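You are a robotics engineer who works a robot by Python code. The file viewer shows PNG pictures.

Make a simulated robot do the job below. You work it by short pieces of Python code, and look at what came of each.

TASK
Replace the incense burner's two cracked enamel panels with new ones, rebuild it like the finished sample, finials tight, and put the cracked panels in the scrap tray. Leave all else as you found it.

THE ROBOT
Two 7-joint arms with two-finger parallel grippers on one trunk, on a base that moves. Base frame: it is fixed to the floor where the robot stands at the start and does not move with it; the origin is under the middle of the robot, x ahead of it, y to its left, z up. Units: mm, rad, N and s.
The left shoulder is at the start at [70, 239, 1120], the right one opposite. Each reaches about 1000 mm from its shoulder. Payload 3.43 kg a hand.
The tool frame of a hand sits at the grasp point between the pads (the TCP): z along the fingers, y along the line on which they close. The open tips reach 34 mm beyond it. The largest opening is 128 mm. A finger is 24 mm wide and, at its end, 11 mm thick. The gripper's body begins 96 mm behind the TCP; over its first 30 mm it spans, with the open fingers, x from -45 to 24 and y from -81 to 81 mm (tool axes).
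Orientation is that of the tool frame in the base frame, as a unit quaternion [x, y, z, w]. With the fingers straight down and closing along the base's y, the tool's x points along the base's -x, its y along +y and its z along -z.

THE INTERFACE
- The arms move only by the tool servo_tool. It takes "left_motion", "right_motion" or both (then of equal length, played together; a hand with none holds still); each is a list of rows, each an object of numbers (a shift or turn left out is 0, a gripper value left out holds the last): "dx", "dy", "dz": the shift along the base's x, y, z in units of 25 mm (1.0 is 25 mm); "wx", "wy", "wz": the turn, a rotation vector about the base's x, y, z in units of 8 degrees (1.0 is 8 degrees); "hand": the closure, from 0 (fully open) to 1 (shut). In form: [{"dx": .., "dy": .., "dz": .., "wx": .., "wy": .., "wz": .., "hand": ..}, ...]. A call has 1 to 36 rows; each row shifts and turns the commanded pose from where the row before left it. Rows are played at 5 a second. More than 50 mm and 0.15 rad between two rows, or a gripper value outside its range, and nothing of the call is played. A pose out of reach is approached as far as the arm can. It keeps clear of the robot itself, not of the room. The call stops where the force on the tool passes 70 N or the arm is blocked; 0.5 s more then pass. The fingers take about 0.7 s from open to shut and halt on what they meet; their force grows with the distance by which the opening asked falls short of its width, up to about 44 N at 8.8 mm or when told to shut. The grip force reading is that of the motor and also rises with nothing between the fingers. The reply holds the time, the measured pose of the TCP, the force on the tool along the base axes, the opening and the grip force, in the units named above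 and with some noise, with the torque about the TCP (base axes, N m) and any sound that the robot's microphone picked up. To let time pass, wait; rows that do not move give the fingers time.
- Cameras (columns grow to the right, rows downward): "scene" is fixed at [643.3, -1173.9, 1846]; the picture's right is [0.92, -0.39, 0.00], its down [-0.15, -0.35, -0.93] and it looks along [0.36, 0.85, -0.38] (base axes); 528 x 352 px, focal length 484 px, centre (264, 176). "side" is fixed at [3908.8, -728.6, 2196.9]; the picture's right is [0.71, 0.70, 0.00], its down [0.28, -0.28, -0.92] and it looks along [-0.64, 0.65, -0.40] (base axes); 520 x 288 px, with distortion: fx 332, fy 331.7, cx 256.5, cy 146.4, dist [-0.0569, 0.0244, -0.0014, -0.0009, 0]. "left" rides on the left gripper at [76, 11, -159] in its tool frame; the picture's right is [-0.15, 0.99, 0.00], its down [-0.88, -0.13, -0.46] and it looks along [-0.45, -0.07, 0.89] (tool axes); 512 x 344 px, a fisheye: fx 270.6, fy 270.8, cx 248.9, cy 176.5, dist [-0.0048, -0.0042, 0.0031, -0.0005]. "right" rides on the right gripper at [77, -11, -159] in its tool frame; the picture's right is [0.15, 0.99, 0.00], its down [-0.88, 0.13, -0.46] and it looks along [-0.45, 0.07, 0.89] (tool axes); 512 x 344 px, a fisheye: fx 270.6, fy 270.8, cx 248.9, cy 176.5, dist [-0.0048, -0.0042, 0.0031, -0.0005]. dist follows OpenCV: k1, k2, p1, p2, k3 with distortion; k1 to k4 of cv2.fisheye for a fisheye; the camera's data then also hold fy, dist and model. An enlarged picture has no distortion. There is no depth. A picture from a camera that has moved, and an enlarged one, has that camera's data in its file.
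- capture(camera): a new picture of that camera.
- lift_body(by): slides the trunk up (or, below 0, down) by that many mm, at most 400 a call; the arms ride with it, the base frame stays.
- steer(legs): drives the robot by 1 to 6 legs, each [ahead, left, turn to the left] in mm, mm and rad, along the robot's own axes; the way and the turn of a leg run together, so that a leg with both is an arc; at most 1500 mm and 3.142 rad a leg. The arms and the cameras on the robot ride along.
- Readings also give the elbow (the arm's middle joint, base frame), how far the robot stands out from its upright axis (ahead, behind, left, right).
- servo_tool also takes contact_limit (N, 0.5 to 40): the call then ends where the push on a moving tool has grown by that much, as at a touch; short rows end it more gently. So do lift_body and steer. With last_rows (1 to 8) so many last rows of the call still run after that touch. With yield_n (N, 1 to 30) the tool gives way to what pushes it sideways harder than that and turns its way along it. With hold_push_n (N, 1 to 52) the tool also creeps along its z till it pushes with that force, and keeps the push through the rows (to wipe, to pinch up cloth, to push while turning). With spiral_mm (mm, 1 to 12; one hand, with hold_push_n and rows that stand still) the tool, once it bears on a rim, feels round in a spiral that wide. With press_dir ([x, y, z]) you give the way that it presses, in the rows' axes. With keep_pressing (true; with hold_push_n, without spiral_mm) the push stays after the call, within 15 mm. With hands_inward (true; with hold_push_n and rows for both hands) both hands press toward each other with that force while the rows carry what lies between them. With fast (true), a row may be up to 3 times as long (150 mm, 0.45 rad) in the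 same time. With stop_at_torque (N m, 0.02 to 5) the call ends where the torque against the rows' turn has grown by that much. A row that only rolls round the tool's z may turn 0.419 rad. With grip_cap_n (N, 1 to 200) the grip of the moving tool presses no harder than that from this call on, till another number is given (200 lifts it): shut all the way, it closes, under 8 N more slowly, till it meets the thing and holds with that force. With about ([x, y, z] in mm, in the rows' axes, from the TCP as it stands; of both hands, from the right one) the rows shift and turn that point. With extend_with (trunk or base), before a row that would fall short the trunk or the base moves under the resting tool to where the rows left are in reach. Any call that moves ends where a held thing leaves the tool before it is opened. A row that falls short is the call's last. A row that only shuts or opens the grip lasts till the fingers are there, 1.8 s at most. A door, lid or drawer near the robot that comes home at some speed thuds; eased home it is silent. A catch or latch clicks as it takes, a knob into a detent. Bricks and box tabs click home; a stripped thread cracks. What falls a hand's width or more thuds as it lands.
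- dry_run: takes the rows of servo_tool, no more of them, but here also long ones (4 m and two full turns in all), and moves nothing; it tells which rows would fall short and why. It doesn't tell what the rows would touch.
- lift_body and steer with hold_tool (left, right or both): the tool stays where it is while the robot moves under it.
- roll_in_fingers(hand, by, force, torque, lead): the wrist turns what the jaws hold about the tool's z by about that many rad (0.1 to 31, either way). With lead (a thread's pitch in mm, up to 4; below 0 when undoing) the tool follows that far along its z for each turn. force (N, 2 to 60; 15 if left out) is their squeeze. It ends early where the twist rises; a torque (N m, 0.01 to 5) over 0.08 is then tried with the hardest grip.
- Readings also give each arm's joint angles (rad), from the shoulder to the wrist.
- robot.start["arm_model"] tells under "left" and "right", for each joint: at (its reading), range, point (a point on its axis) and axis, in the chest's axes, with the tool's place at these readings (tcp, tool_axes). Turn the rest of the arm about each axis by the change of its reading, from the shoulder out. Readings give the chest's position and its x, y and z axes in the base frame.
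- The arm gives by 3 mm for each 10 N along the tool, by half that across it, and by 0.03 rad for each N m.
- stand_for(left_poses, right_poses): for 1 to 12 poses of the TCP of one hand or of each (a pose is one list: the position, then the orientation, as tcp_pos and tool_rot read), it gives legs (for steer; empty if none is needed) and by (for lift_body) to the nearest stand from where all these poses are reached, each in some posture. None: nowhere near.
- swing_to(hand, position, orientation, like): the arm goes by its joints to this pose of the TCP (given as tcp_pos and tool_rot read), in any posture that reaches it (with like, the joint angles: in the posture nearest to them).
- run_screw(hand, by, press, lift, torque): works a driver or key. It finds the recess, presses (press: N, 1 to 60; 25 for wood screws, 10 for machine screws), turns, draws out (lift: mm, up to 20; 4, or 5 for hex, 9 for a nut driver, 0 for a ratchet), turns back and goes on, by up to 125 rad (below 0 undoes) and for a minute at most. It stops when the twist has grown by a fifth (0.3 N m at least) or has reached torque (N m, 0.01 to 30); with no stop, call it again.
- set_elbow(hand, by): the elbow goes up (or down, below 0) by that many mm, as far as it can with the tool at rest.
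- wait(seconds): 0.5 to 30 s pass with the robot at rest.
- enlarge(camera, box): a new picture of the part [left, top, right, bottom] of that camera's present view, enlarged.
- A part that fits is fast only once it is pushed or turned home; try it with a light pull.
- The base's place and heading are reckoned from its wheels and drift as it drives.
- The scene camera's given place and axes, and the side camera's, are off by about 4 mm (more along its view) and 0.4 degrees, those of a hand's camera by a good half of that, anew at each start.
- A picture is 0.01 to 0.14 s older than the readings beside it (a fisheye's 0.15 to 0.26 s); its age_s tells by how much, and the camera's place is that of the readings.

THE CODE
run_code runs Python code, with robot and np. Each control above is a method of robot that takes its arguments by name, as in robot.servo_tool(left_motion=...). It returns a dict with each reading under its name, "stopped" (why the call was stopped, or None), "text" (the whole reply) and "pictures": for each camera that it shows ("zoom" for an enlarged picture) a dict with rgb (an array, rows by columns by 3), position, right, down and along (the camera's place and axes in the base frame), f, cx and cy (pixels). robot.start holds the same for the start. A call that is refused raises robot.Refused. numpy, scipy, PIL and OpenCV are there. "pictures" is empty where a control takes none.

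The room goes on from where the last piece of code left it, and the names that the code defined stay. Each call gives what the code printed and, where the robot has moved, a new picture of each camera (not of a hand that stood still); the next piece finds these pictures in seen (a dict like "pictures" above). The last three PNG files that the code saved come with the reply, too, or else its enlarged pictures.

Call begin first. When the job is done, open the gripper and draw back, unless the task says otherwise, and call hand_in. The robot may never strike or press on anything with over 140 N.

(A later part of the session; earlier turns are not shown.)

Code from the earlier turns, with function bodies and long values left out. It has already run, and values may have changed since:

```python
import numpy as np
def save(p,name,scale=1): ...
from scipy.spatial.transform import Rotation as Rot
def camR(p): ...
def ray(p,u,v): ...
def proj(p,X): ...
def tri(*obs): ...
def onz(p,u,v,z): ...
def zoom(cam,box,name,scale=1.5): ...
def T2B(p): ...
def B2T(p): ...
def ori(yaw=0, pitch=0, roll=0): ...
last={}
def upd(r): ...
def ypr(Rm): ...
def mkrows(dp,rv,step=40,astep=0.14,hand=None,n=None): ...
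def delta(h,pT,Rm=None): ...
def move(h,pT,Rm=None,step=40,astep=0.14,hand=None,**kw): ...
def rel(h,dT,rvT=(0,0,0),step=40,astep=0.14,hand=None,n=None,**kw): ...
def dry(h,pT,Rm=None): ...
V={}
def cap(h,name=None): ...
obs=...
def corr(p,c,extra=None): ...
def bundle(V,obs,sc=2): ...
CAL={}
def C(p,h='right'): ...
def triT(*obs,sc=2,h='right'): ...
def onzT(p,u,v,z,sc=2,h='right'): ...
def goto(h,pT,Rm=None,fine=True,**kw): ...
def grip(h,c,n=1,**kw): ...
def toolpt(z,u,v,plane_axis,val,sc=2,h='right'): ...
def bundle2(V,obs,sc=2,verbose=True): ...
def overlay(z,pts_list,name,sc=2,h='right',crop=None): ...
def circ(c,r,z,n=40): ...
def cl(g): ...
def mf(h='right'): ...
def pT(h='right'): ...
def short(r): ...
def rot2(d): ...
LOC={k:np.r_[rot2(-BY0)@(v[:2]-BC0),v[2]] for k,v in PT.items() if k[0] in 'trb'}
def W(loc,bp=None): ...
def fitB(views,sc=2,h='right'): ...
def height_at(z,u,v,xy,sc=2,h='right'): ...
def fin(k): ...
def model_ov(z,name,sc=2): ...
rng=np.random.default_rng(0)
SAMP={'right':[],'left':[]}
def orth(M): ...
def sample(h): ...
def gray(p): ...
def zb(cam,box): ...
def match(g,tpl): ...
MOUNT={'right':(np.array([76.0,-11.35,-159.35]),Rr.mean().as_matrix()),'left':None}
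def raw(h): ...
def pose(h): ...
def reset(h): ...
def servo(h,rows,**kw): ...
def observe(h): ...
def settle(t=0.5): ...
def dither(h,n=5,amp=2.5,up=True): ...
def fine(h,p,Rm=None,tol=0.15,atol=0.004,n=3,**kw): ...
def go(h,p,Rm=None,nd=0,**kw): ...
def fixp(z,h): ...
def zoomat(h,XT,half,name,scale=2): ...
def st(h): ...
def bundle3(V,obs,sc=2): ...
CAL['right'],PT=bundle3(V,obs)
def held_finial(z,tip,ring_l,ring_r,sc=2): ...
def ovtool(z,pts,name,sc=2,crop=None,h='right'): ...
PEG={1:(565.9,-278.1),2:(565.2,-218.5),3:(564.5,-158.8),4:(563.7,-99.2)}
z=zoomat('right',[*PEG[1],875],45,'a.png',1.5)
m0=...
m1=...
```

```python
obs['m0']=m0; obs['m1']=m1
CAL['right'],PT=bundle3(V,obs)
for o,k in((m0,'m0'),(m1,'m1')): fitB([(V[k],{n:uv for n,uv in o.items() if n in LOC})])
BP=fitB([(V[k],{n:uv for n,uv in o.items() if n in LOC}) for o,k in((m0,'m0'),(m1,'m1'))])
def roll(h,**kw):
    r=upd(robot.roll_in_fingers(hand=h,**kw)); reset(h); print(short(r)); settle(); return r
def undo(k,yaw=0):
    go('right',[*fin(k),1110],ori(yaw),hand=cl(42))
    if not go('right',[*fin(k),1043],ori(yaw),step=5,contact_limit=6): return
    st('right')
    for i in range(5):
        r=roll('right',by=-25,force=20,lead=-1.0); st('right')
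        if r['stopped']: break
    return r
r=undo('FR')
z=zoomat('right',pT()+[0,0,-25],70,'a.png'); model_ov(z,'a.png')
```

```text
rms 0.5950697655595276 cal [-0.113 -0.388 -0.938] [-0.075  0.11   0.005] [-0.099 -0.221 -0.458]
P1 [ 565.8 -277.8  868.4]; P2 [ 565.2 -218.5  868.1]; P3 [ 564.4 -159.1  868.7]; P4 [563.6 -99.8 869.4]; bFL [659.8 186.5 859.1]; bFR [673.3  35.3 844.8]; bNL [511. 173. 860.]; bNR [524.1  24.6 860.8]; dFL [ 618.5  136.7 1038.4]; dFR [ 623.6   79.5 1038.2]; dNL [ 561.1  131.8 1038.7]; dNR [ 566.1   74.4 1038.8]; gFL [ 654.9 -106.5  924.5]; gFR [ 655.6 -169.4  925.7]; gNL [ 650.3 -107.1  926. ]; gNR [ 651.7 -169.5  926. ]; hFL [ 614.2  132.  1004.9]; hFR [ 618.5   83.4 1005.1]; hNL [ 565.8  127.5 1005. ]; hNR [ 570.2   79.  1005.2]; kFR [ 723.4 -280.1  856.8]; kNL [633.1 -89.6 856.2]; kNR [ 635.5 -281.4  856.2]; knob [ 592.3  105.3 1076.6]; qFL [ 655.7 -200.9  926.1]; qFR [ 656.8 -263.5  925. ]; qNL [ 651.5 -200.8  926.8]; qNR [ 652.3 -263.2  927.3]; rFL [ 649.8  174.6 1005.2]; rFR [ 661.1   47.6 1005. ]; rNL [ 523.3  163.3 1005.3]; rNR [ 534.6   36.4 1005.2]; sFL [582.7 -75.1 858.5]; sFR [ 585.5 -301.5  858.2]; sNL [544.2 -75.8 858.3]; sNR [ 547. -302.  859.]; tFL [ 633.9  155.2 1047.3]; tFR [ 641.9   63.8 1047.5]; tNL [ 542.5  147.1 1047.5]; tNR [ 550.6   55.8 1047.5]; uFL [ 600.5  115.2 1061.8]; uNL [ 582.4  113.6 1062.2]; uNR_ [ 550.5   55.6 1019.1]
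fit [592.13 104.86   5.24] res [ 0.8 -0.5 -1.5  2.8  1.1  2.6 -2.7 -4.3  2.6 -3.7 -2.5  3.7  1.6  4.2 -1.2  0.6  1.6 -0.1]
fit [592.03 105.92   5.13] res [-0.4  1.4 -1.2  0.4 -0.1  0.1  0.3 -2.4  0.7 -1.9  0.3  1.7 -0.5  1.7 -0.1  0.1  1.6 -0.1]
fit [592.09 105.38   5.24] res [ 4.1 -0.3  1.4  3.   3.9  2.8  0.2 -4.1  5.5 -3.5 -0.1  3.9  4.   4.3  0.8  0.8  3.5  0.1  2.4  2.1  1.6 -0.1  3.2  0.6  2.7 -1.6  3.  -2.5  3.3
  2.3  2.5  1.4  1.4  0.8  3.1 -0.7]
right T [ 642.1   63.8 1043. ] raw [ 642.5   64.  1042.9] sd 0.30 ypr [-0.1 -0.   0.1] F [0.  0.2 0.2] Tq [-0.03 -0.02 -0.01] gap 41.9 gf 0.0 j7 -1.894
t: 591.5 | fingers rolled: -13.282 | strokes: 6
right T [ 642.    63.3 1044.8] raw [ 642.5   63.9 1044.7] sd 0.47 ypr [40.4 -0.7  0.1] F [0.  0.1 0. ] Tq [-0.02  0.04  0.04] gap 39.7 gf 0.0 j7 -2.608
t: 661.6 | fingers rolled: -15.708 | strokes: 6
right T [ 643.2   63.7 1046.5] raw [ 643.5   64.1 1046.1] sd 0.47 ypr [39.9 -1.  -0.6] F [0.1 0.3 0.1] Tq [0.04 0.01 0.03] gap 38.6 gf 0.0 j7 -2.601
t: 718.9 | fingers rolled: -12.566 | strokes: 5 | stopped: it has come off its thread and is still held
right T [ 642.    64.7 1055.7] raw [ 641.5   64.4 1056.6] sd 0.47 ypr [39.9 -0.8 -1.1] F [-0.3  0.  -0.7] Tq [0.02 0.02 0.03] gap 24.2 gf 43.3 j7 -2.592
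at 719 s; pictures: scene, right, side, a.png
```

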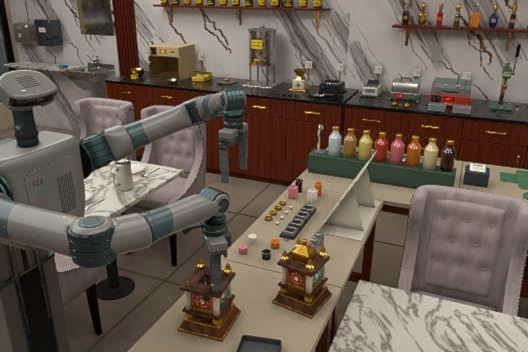

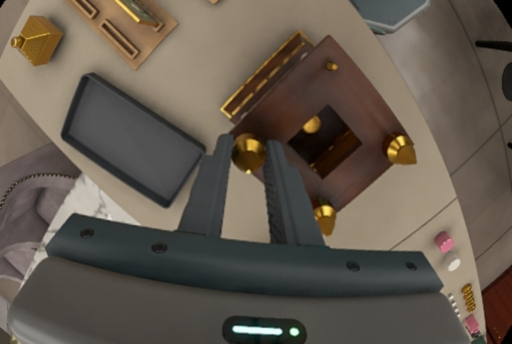

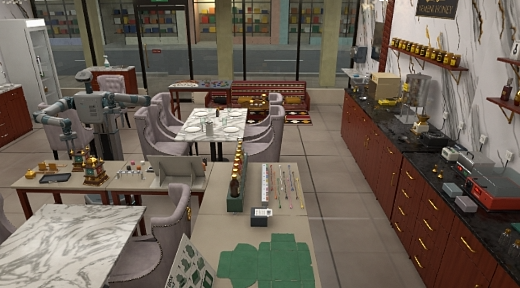

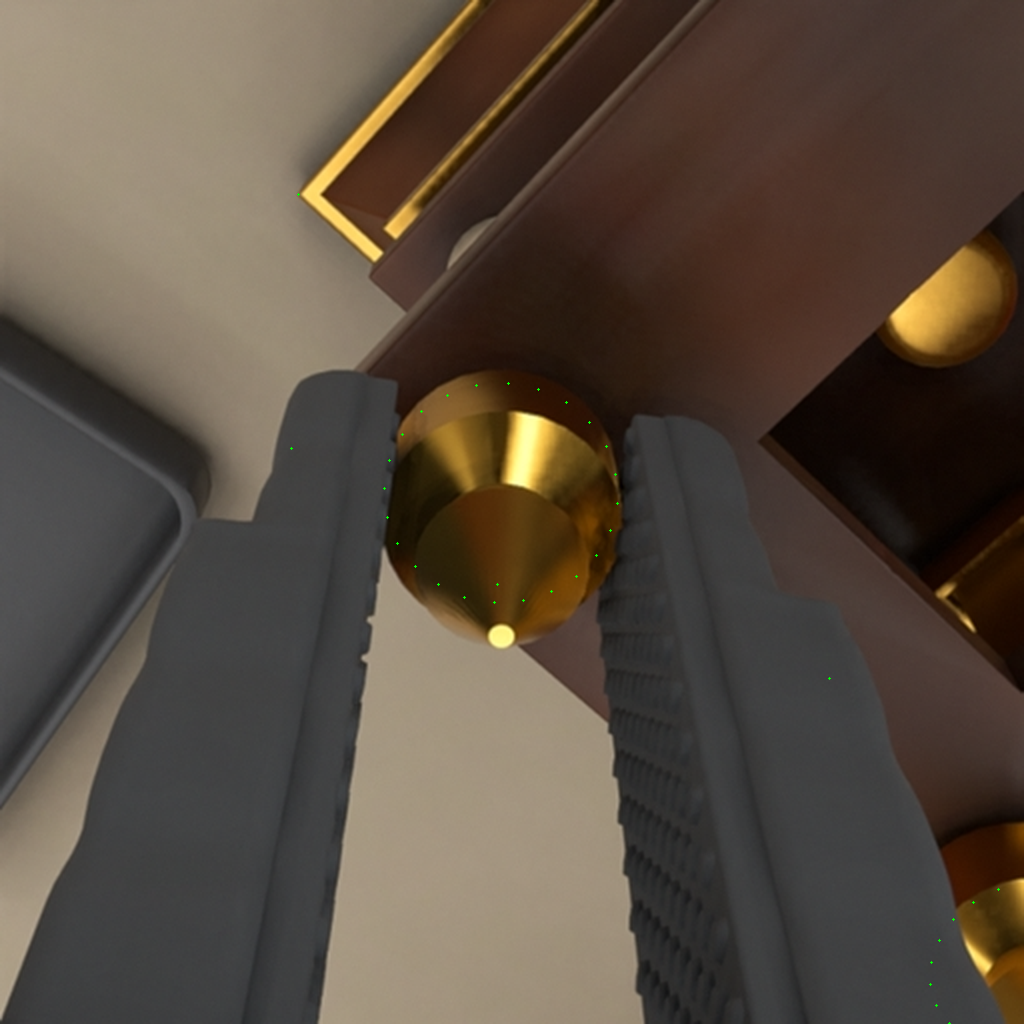

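```python
def heldview(name='a.png',h='right'):
    z=fixp(zoom(h,[218,124,278,184],name,2),h)
    ovtool(z,circ((0,0),13,19.7)+circ((0,0),13,33.5)+circ((0,0),9,9.7)+[[0,0,-5]],name,h=h); return z
def lift_off():
    r=rel('right',[0,0,14],step=2,contact_limit=6); settle()
    if r['stopped']: st('right'); return False
    rel('right',[0,0,1115-pT()[2]],step=12); settle(); return True
def to_peg(n):
    go('right',[560,-100,1115],ori(10)); go('right',[*PEG[n],1000],ori(0)); go('right',[*PEG[n],914],ori(0),nd=4,step=15); st('right')
if lift_off(): to_peg(2); zh=heldview()
```

```text
right T [ 565.4 -218.5  913.9] raw [ 565.6 -218.1  913.5] sd 0.18 ypr [-0.1 -0.5  0. ] F [-0.1 -0.3 -0.7] Tq [ 0.03 -0.01  0.04] gap 24.2 gf 42.4 j7 -1.995
at 746 s; pictures: scene, right, side, a.png
```

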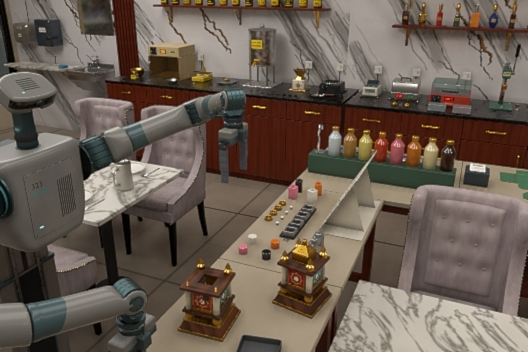

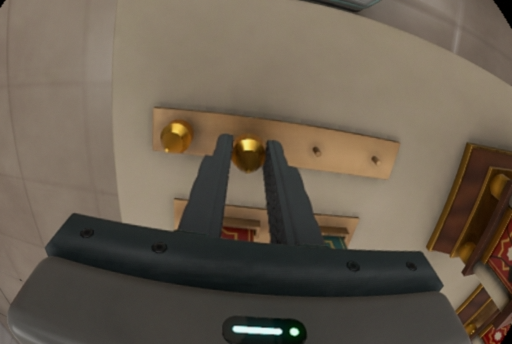

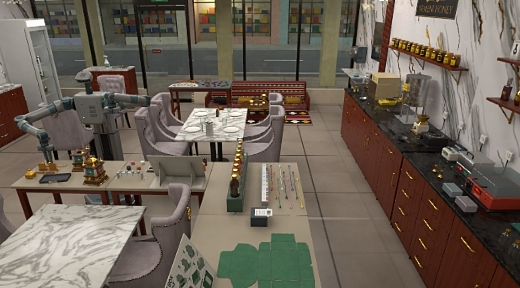

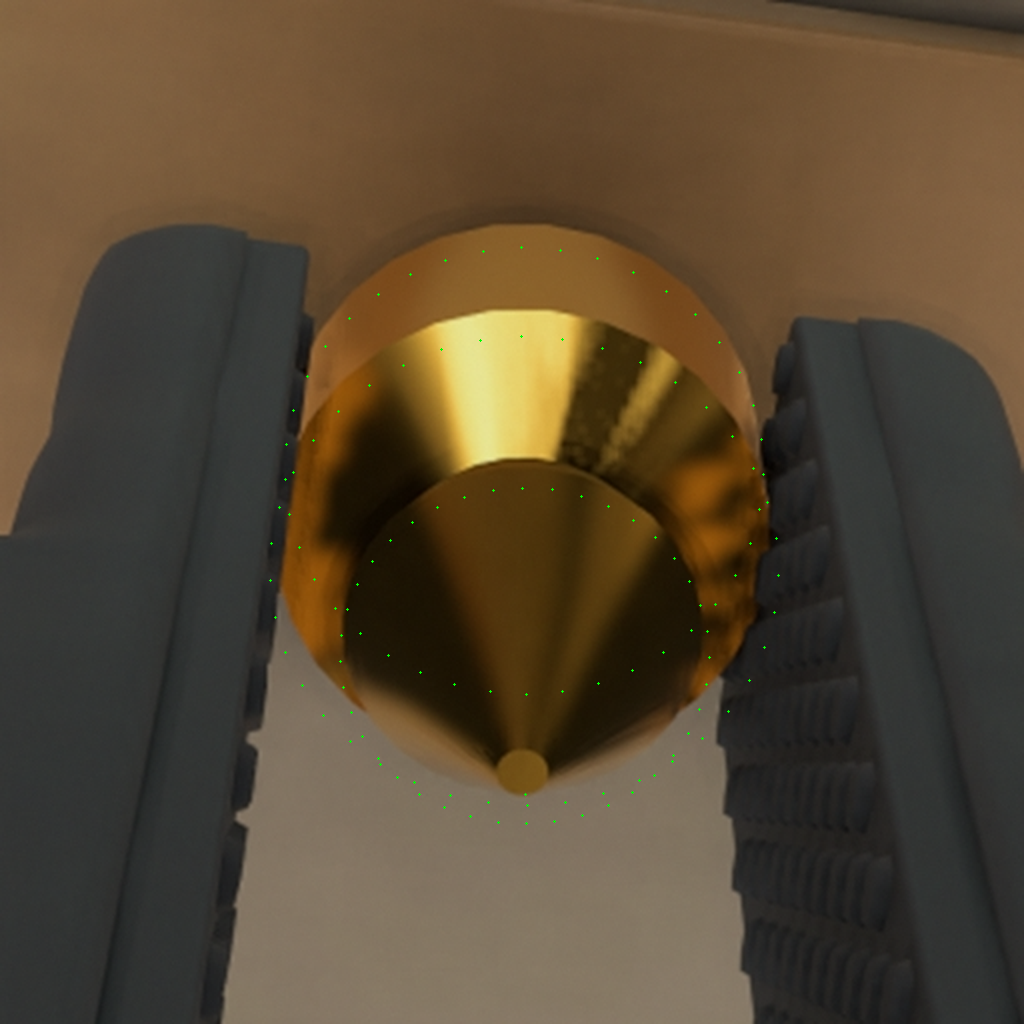

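```python
def press_down(h,zmin,limit=6,step=0.6):
    d=pT(h)[2]-zmin; r=rel(h,[0,0,-d],step=step,contact_limit=limit); settle(); st(h); return r
rel('right',[0.5,0.2,0]); settle()
r=press_down('right',888)
zh=heldview()
```

```text
STOPPED: stopped in row 36 (right hand): the force on the tool changed by as much as was asked; the commanded pose now lies on the row's line, as far along as the tool got
right T [ 567.6 -218.9  896.5] raw [ 567.7 -219.1  896.7] sd 0.47 ypr [-0.1 -0.5 -0.1] F [ 0.3 -0.  -0.6] Tq [ 0.   -0.06  0.01] gap 24.2 gf 42.1 j7 -2.0
at 755 s; pictures: scene, right, side, a.png
```

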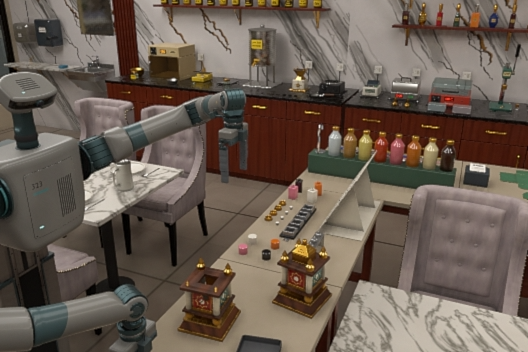

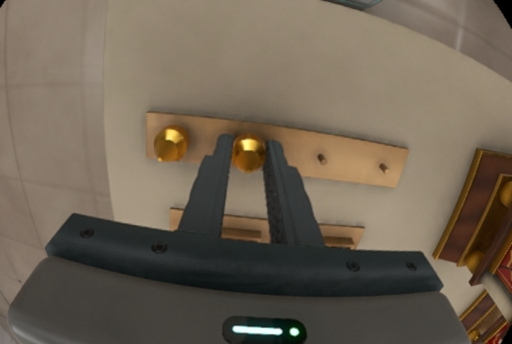

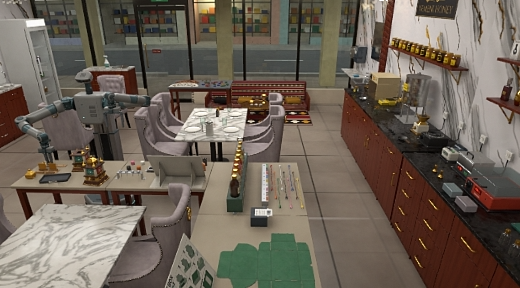

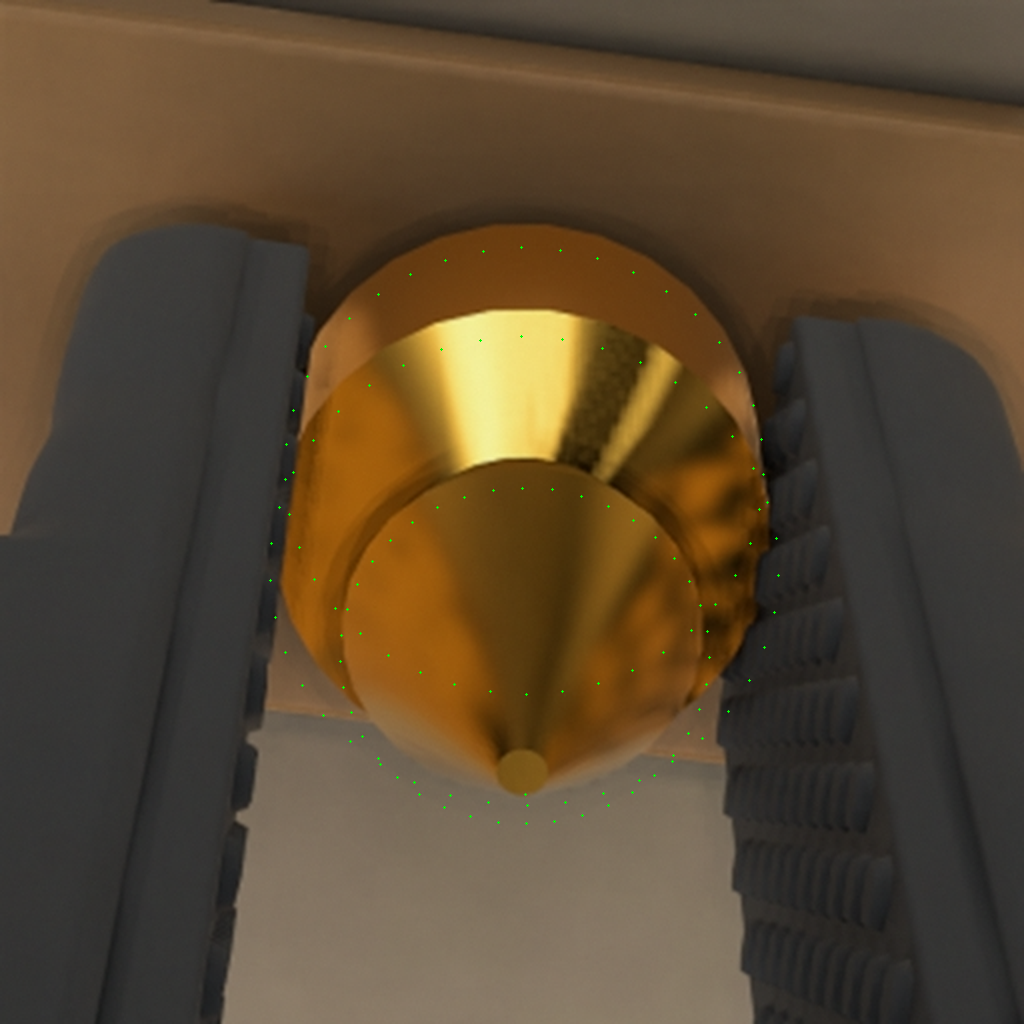

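```python
def release_up(h='right',g=42,dz=60):
    grip(h,cl(g)); settle(); rel(h,[0,0,dz],step=10); settle()
release_up(); z=zoomat('right',[*PEG[2],875],70,'b.png',1.5)
go('right',[560,-200,1120],ori(0))
print(dry('right',[*fin('FL'),1043],ori(0)))
r=undo('FL')
z=zoomat('right',pT()+[0,0,-25],70,'a.png'); model_ov(z,'a.png')
```

```text
every row is in reach
right T [ 633.7  155.4 1043. ] raw [ 632.7  155.2 1041.8] sd 0.34 ypr [ 0.3 -0.3 -0.2] F [-0.1 -0.4 -0.3] Tq [0.06 0.   0.  ] gap 41.9 gf 0.1 j7 -1.899
t: 845.7 | fingers rolled: -16.406 | strokes: 6
right T [ 634.   155.2 1044.1] raw [ 634.   155.8 1043.4] sd 0.47 ypr [39.8 -1.  -0.4] F [ 0.4 -0.6  0.1] Tq [-0.01 -0.    0.02] gap 40.4 gf 0.1 j7 -2.601
t: 916.5 | fingers rolled: -15.708 | strokes: 6
right T [ 634.3  155.9 1050.1] raw [ 635.   156.2 1050.3] sd 0.47 ypr [39.8 -0.6 -0.2] F [-0.1 -0.1 -0. ] Tq [-0.01  0.02  0.  ] gap 40.1 gf 0.0 j7 -2.597
t: 970.2 | fingers rolled: -5.149 | strokes: 6 | stopped: it has come off its thread and is still held
right T [ 634.6  157.2 1054.9] raw [ 633.6  157.  1055.1] sd 0.47 ypr [-144.3    0.8    0.5] F [ 0.  -0.2 -0.9] Tq [-0.01  0.01  0.03] gap 24.9 gf 42.4 j7 0.618
at 971 s; pictures: scene, right, side, b.png, a.png
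```

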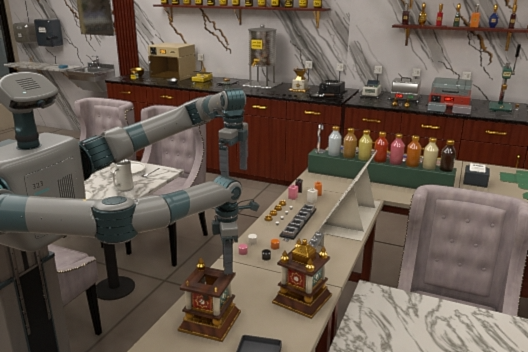

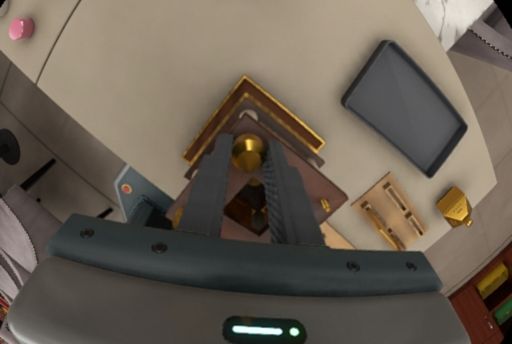

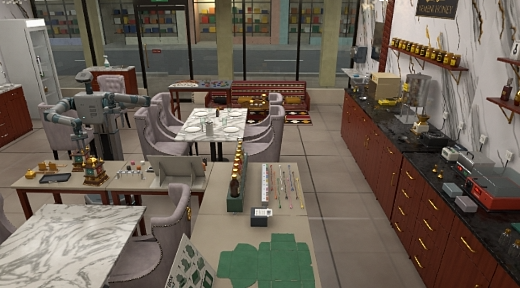

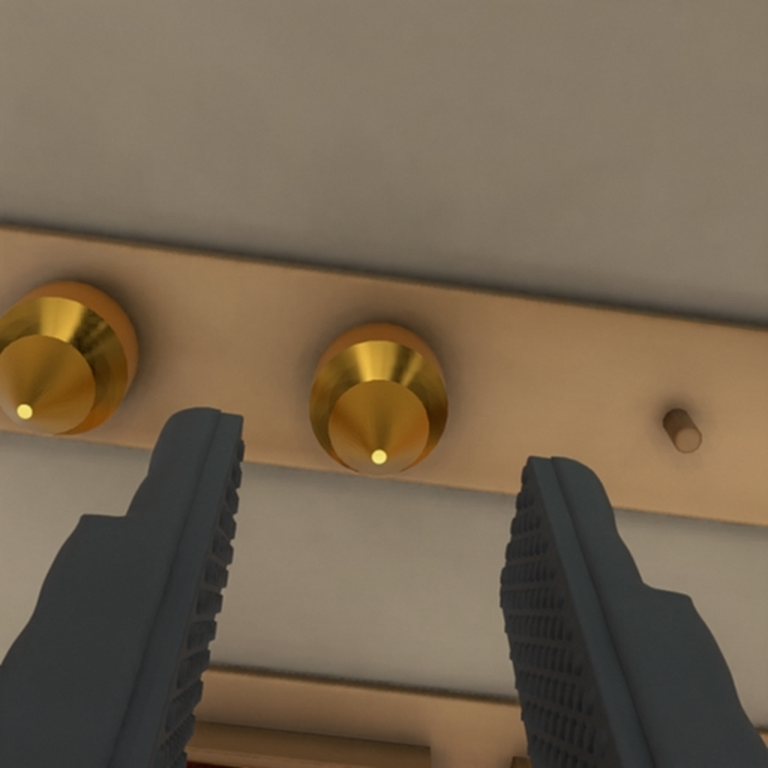

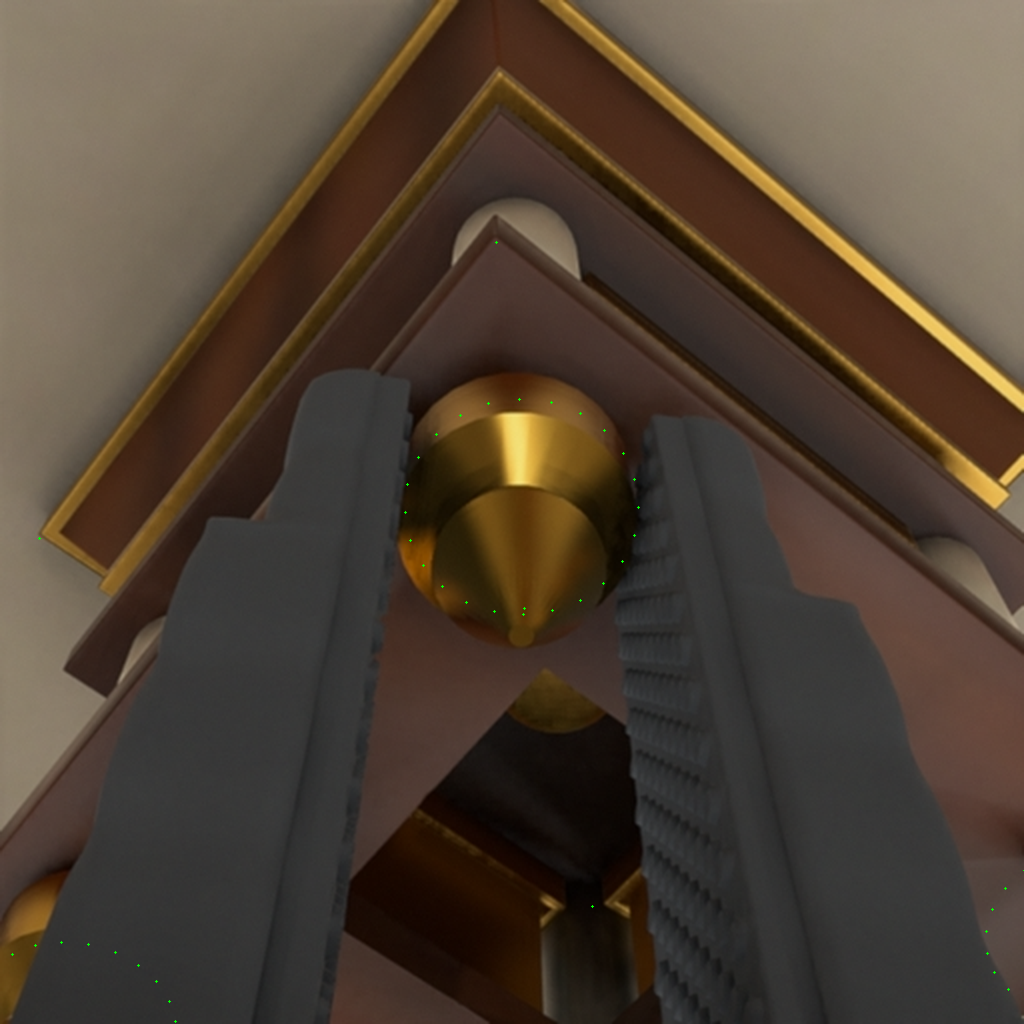

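```python
if lift_off():
    go('right',[600,100,1115],ori(0)); to_peg(3); zh=heldview()
```

```text
right T [ 564.5 -158.8  914. ] raw [ 565.8 -158.7  913.4] sd 0.20 ypr [ 0.4 -0.  -0.3] F [ 0.2  0.4 -1. ] Tq [ 0.01  0.02 -0.03] gap 24.7 gf 41.2 j7 -1.895
at 1007 s; pictures: scene, right, side, a.png
```

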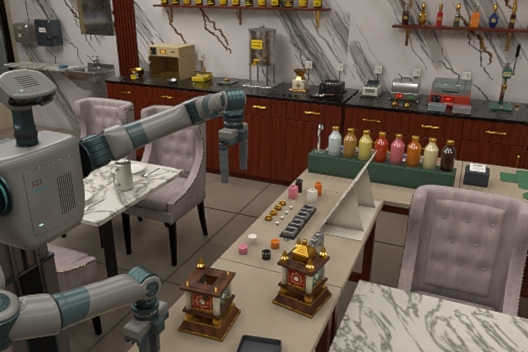

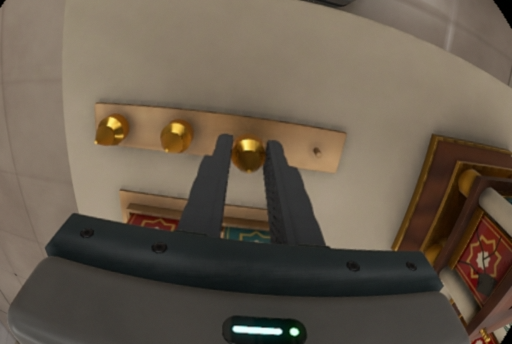

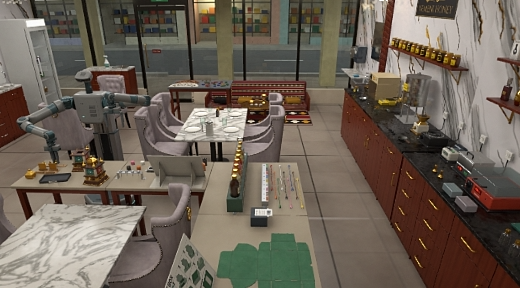

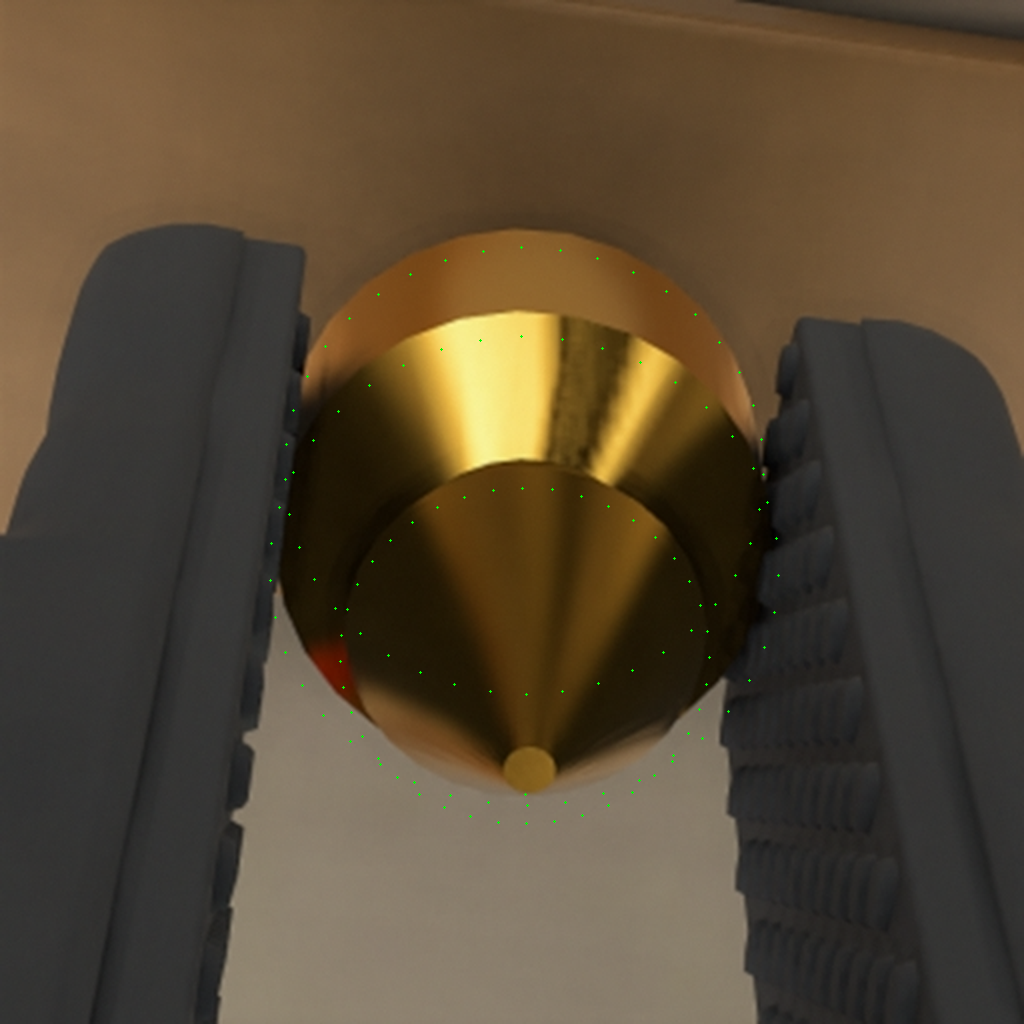

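```python
rel('right',[0.6,0.3,0]); settle()
r=press_down('right',888)
if pT()[2]<899:
    release_up(); z=zoomat('right',[*PEG[3],875],70,'b.png',1.5)
    go('right',[560,-200,1120],ori(0))
    r=undo('NL')
    z=zoomat('right',pT()+[0,0,-25],70,'a.png'); model_ov(z,'a.png')
```

```text
STOPPED: stopped in row 35 (right hand): the force on the tool changed by as much as was asked; the commanded pose now lies on the row's line, as far along as the tool got
right T [ 564.3 -157.4  895.7] raw [ 563.9 -157.3  895.7] sd 0.47 ypr [ 0.4 -0.  -0.3] F [-0.7 -0.8 -0.5] Tq [-0.04 -0.    0.  ] gap 24.7 gf 40.8 j7 -1.901
right T [ 542.1  147.  1043. ] raw [ 542.4  146.4 1041.7] sd 0.34 ypr [-0.1  0.1  0.2] F [0.  0.1 0.4] Tq [0.01 0.02 0.01] gap 42.1 gf 0.0 j7 -1.595
t: 1106.0 | fingers rolled: -16.755 | strokes: 6
right T [ 542.2  147.7 1043.9] raw [ 542.3  148.  1043.5] sd 0.47 ypr [59.6 -0.8  0.1] F [-0.2  0.2  0.3] Tq [ 0.02 -0.01 -0.01] gap 39.2 gf 0.1 j7 -2.642
t: 1149.1 | fingers rolled: -9.425 | strokes: 4 | stopped: it has come off its thread and is still held
right T [ 543.6  146.9 1049.4] raw [ 543.2  147.4 1049.3] sd 0.47 ypr [59.2 -1.1 -0.2] F [-0.6 -0.1 -0.8] Tq [0.01 0.03 0.02] gap 24.8 gf 42.4 j7 -2.639
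at 1150 s; pictures: scene, right, side, b.png, a.png
```

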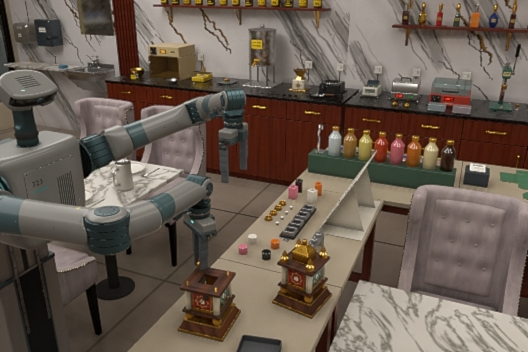

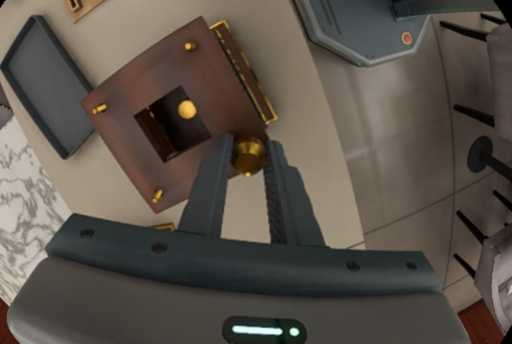

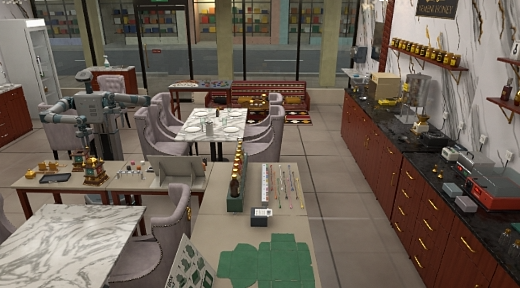

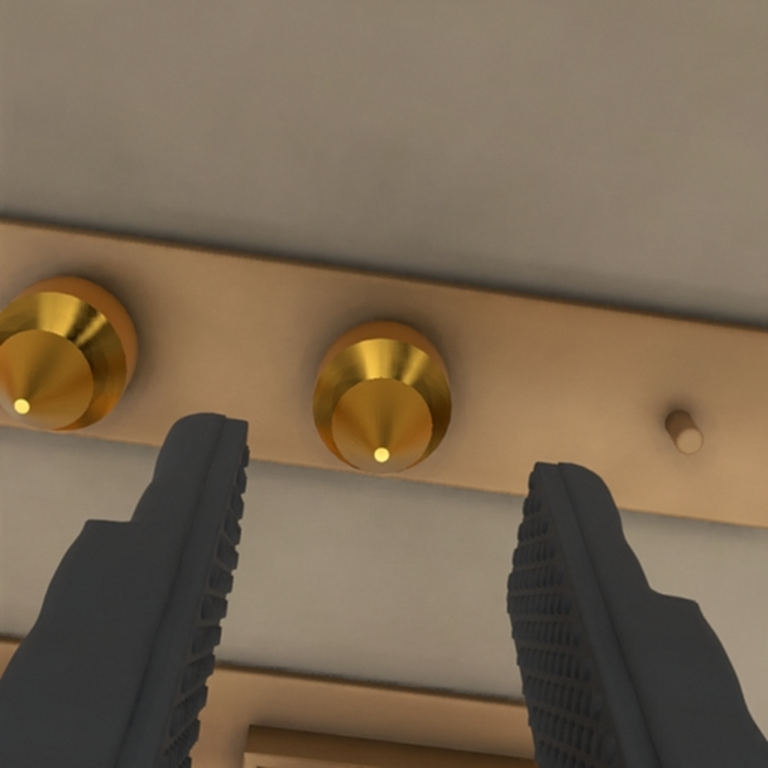

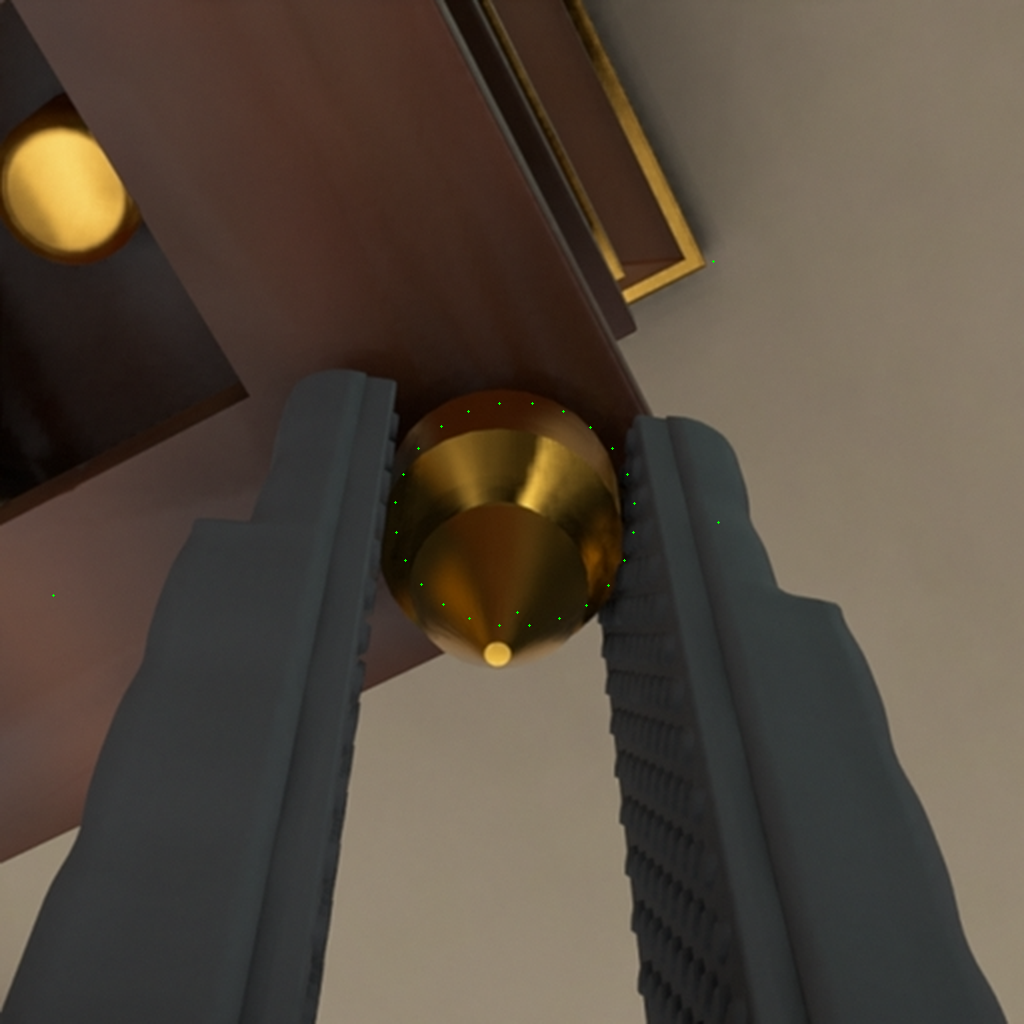

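```python
if lift_off():
    go('right',[560,-100,1115],ori(0)); go('right',[*PEG[4],1000],ori(0)); go('right',[*PEG[4],914],ori(0),nd=4,step=6,contact_limit=6); st('right'); zh=heldview()
```

```text
right T [563.7 -99.2 914. ] raw [563.2 -99.  914. ] sd 0.20 ypr [-0.2  0.1 -0.5] F [-0.2  0.1 -0.7] Tq [-0.01 -0.02  0.  ] gap 24.8 gf 42.3 j7 -1.789
at 1178 s; pictures: scene, right, side, a.png
```

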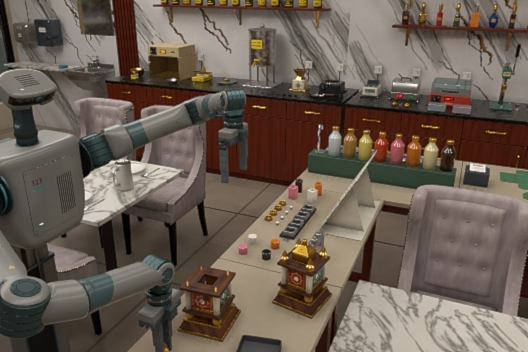

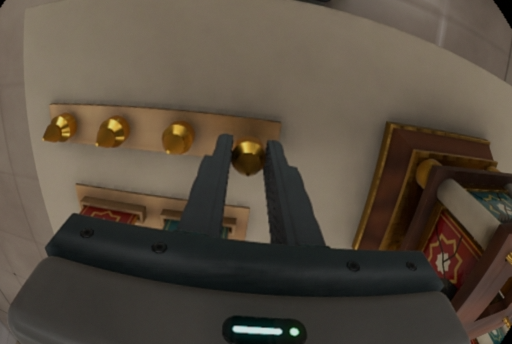

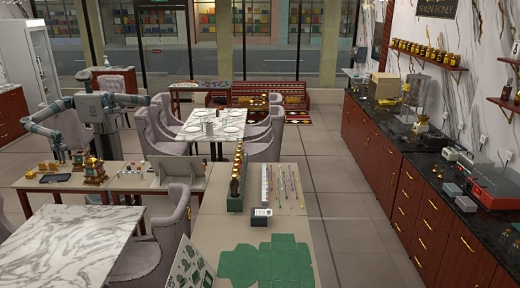

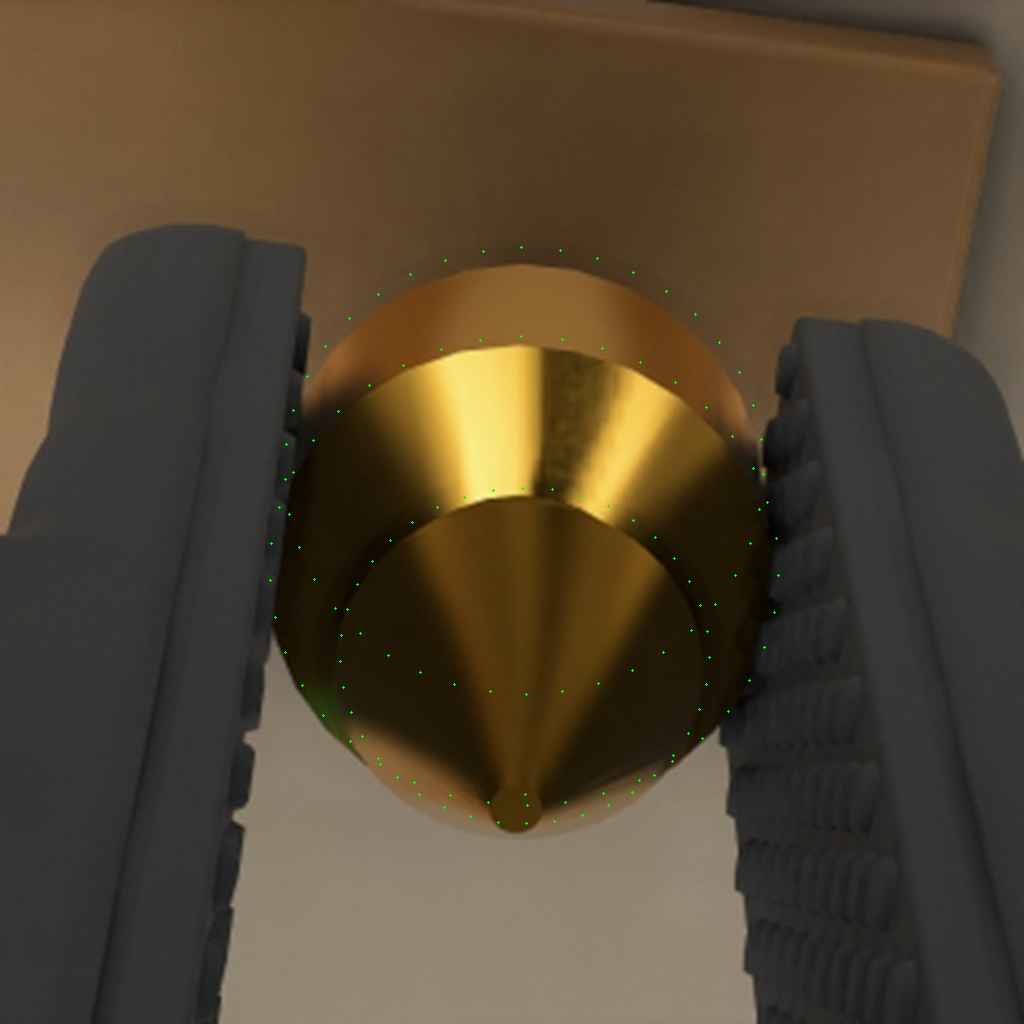

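```python
rel('right',[-0.1,0.6,0]); settle()
r=press_down('right',887)
if pT()[2]<899:
    release_up(); go('right',[575,-170,1000],ori(0),hand=0); V['pegs']=zoomat('right',[565,-190,880],115,'b.png')
    go('right',[540,-200,1120],ori(0))
```

```text
STOPPED: stopped in row 8 (right hand): the force on the tool changed by as much as was asked; the commanded pose now lies on the row's line, as far along as the tool got
right T [563.2 -98.5 891.1] raw [563.2 -98.8 890.5] sd 0.47 ypr [-0.2 -0.  -0.5] F [-0.3 -0.  -0.4] Tq [-0.01  0.02  0.02] gap 24.8 gf 41.5 j7 -1.799
at 1202 s; pictures: scene, right, side, b.png
```

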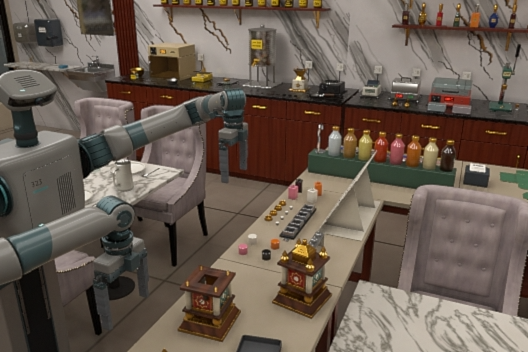

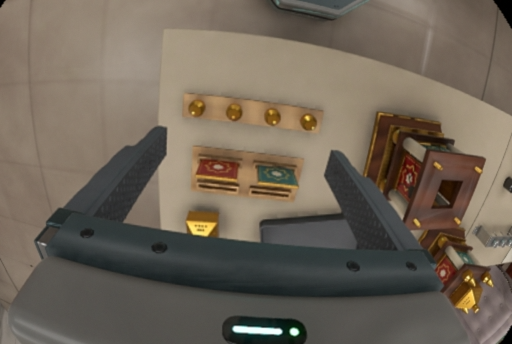

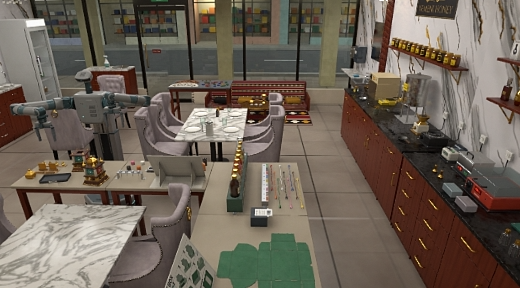

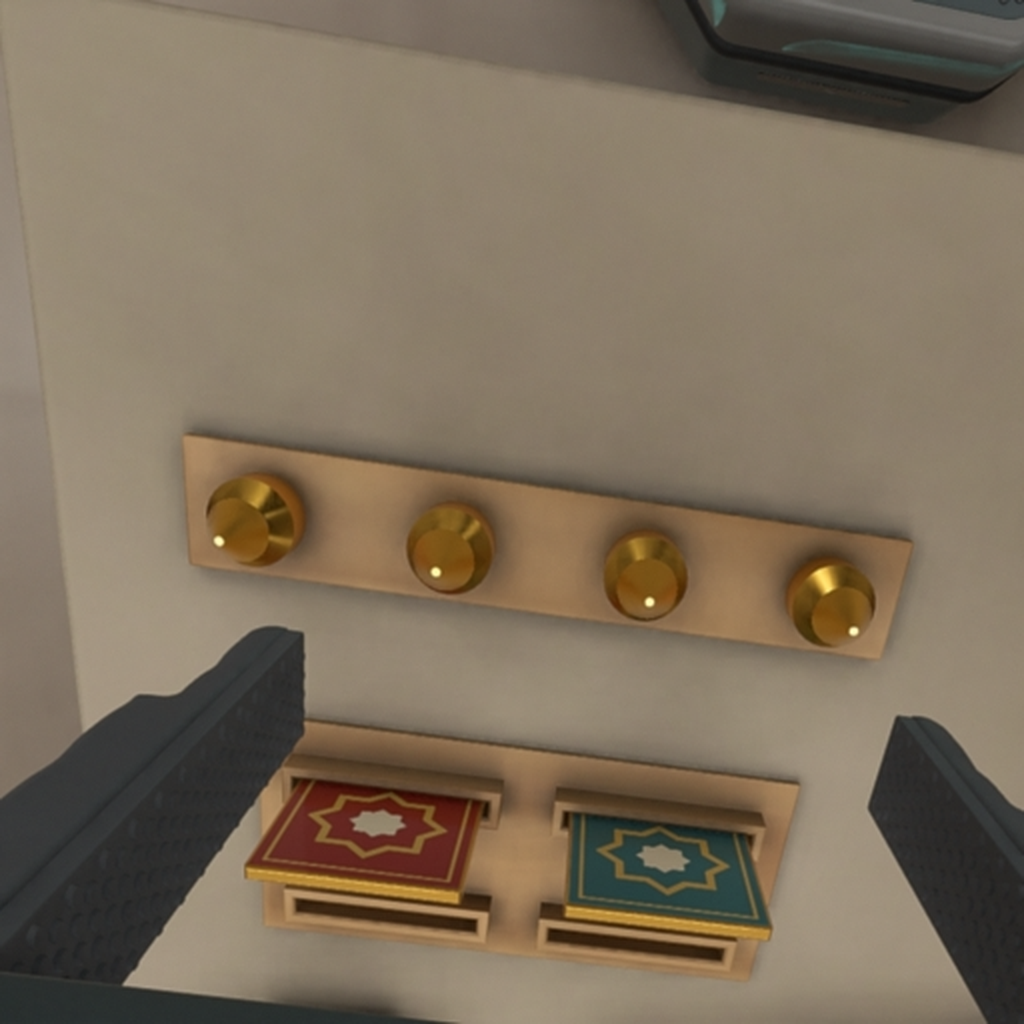

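```python
reset('left'); 
print(dry('left',[592,150,1130],ori(5)))
go('left',[592,150,1130],ori(5)); SAMP['left']=[]
cum=np.zeros(3); crv=np.zeros(3)
for i in range(24):
    tgt=rng.uniform(-4,4,3)+[0,0,4]; rv=rng.uniform(-1,1,3); rel('left',tgt-cum,rv-crv); cum=tgt; crv=rv; settle(); sample('left')
rel('left',-cum,-crv); settle()
M=np.array([s[0] for s in SAMP['left']]); print(M.mean(0),M.std(0))
MOUNT['left']=(M.mean(0),Rot.from_matrix(np.array([s[1] for s in SAMP['left']])).mean().as_matrix()); CAL['left']=np.zeros(6)
go('left',[592,106,1110],ori(0),nd=4); st('left'); print(last['left_joint angles']); V['l0']=zoomat('left',[592,105,1000],90,'a.png')
print(dry('left',[592,106,1110],ori(90)))
go('left',[592,106,1110],ori(90)); print(dry('left',[592,106,1110],ori(179)))
go('left',[592,106,1110],ori(179),nd=4); st('left'); V['l1']=zoomat('left',[592,105,1000],90,'b.png')
```

```text
every row is in reach
[  76.693   11.171 -159.832] [0.641 0.61  0.87 ]
left T [ 592.  106. 1110.] raw [ 592.   105.5 1109. ] sd 0.19 ypr [-0.1  0.1  0.2] F [ 0.2 -0.  -0.2] Tq [-0.01 -0.05  0.03] gap 128.3 gf 0.2 j7 -1.868
[1.691, 0.513, -1.625, 1.792, -1.475, 1.552, -1.868]
every row is in reach
every row is in reach
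left T [ 592.  106. 1110.] raw [ 592.4  107.3 1109.8] sd 0.20 ypr [178.9  -0.1  -0.2] F [ 0.2 -0.6 -0.4] Tq [ 0.    0.   -0.01] gap 128.3 gf 0.1 j7 1.244
at 1268 s; pictures: scene, left, side, a.png, b.png
```

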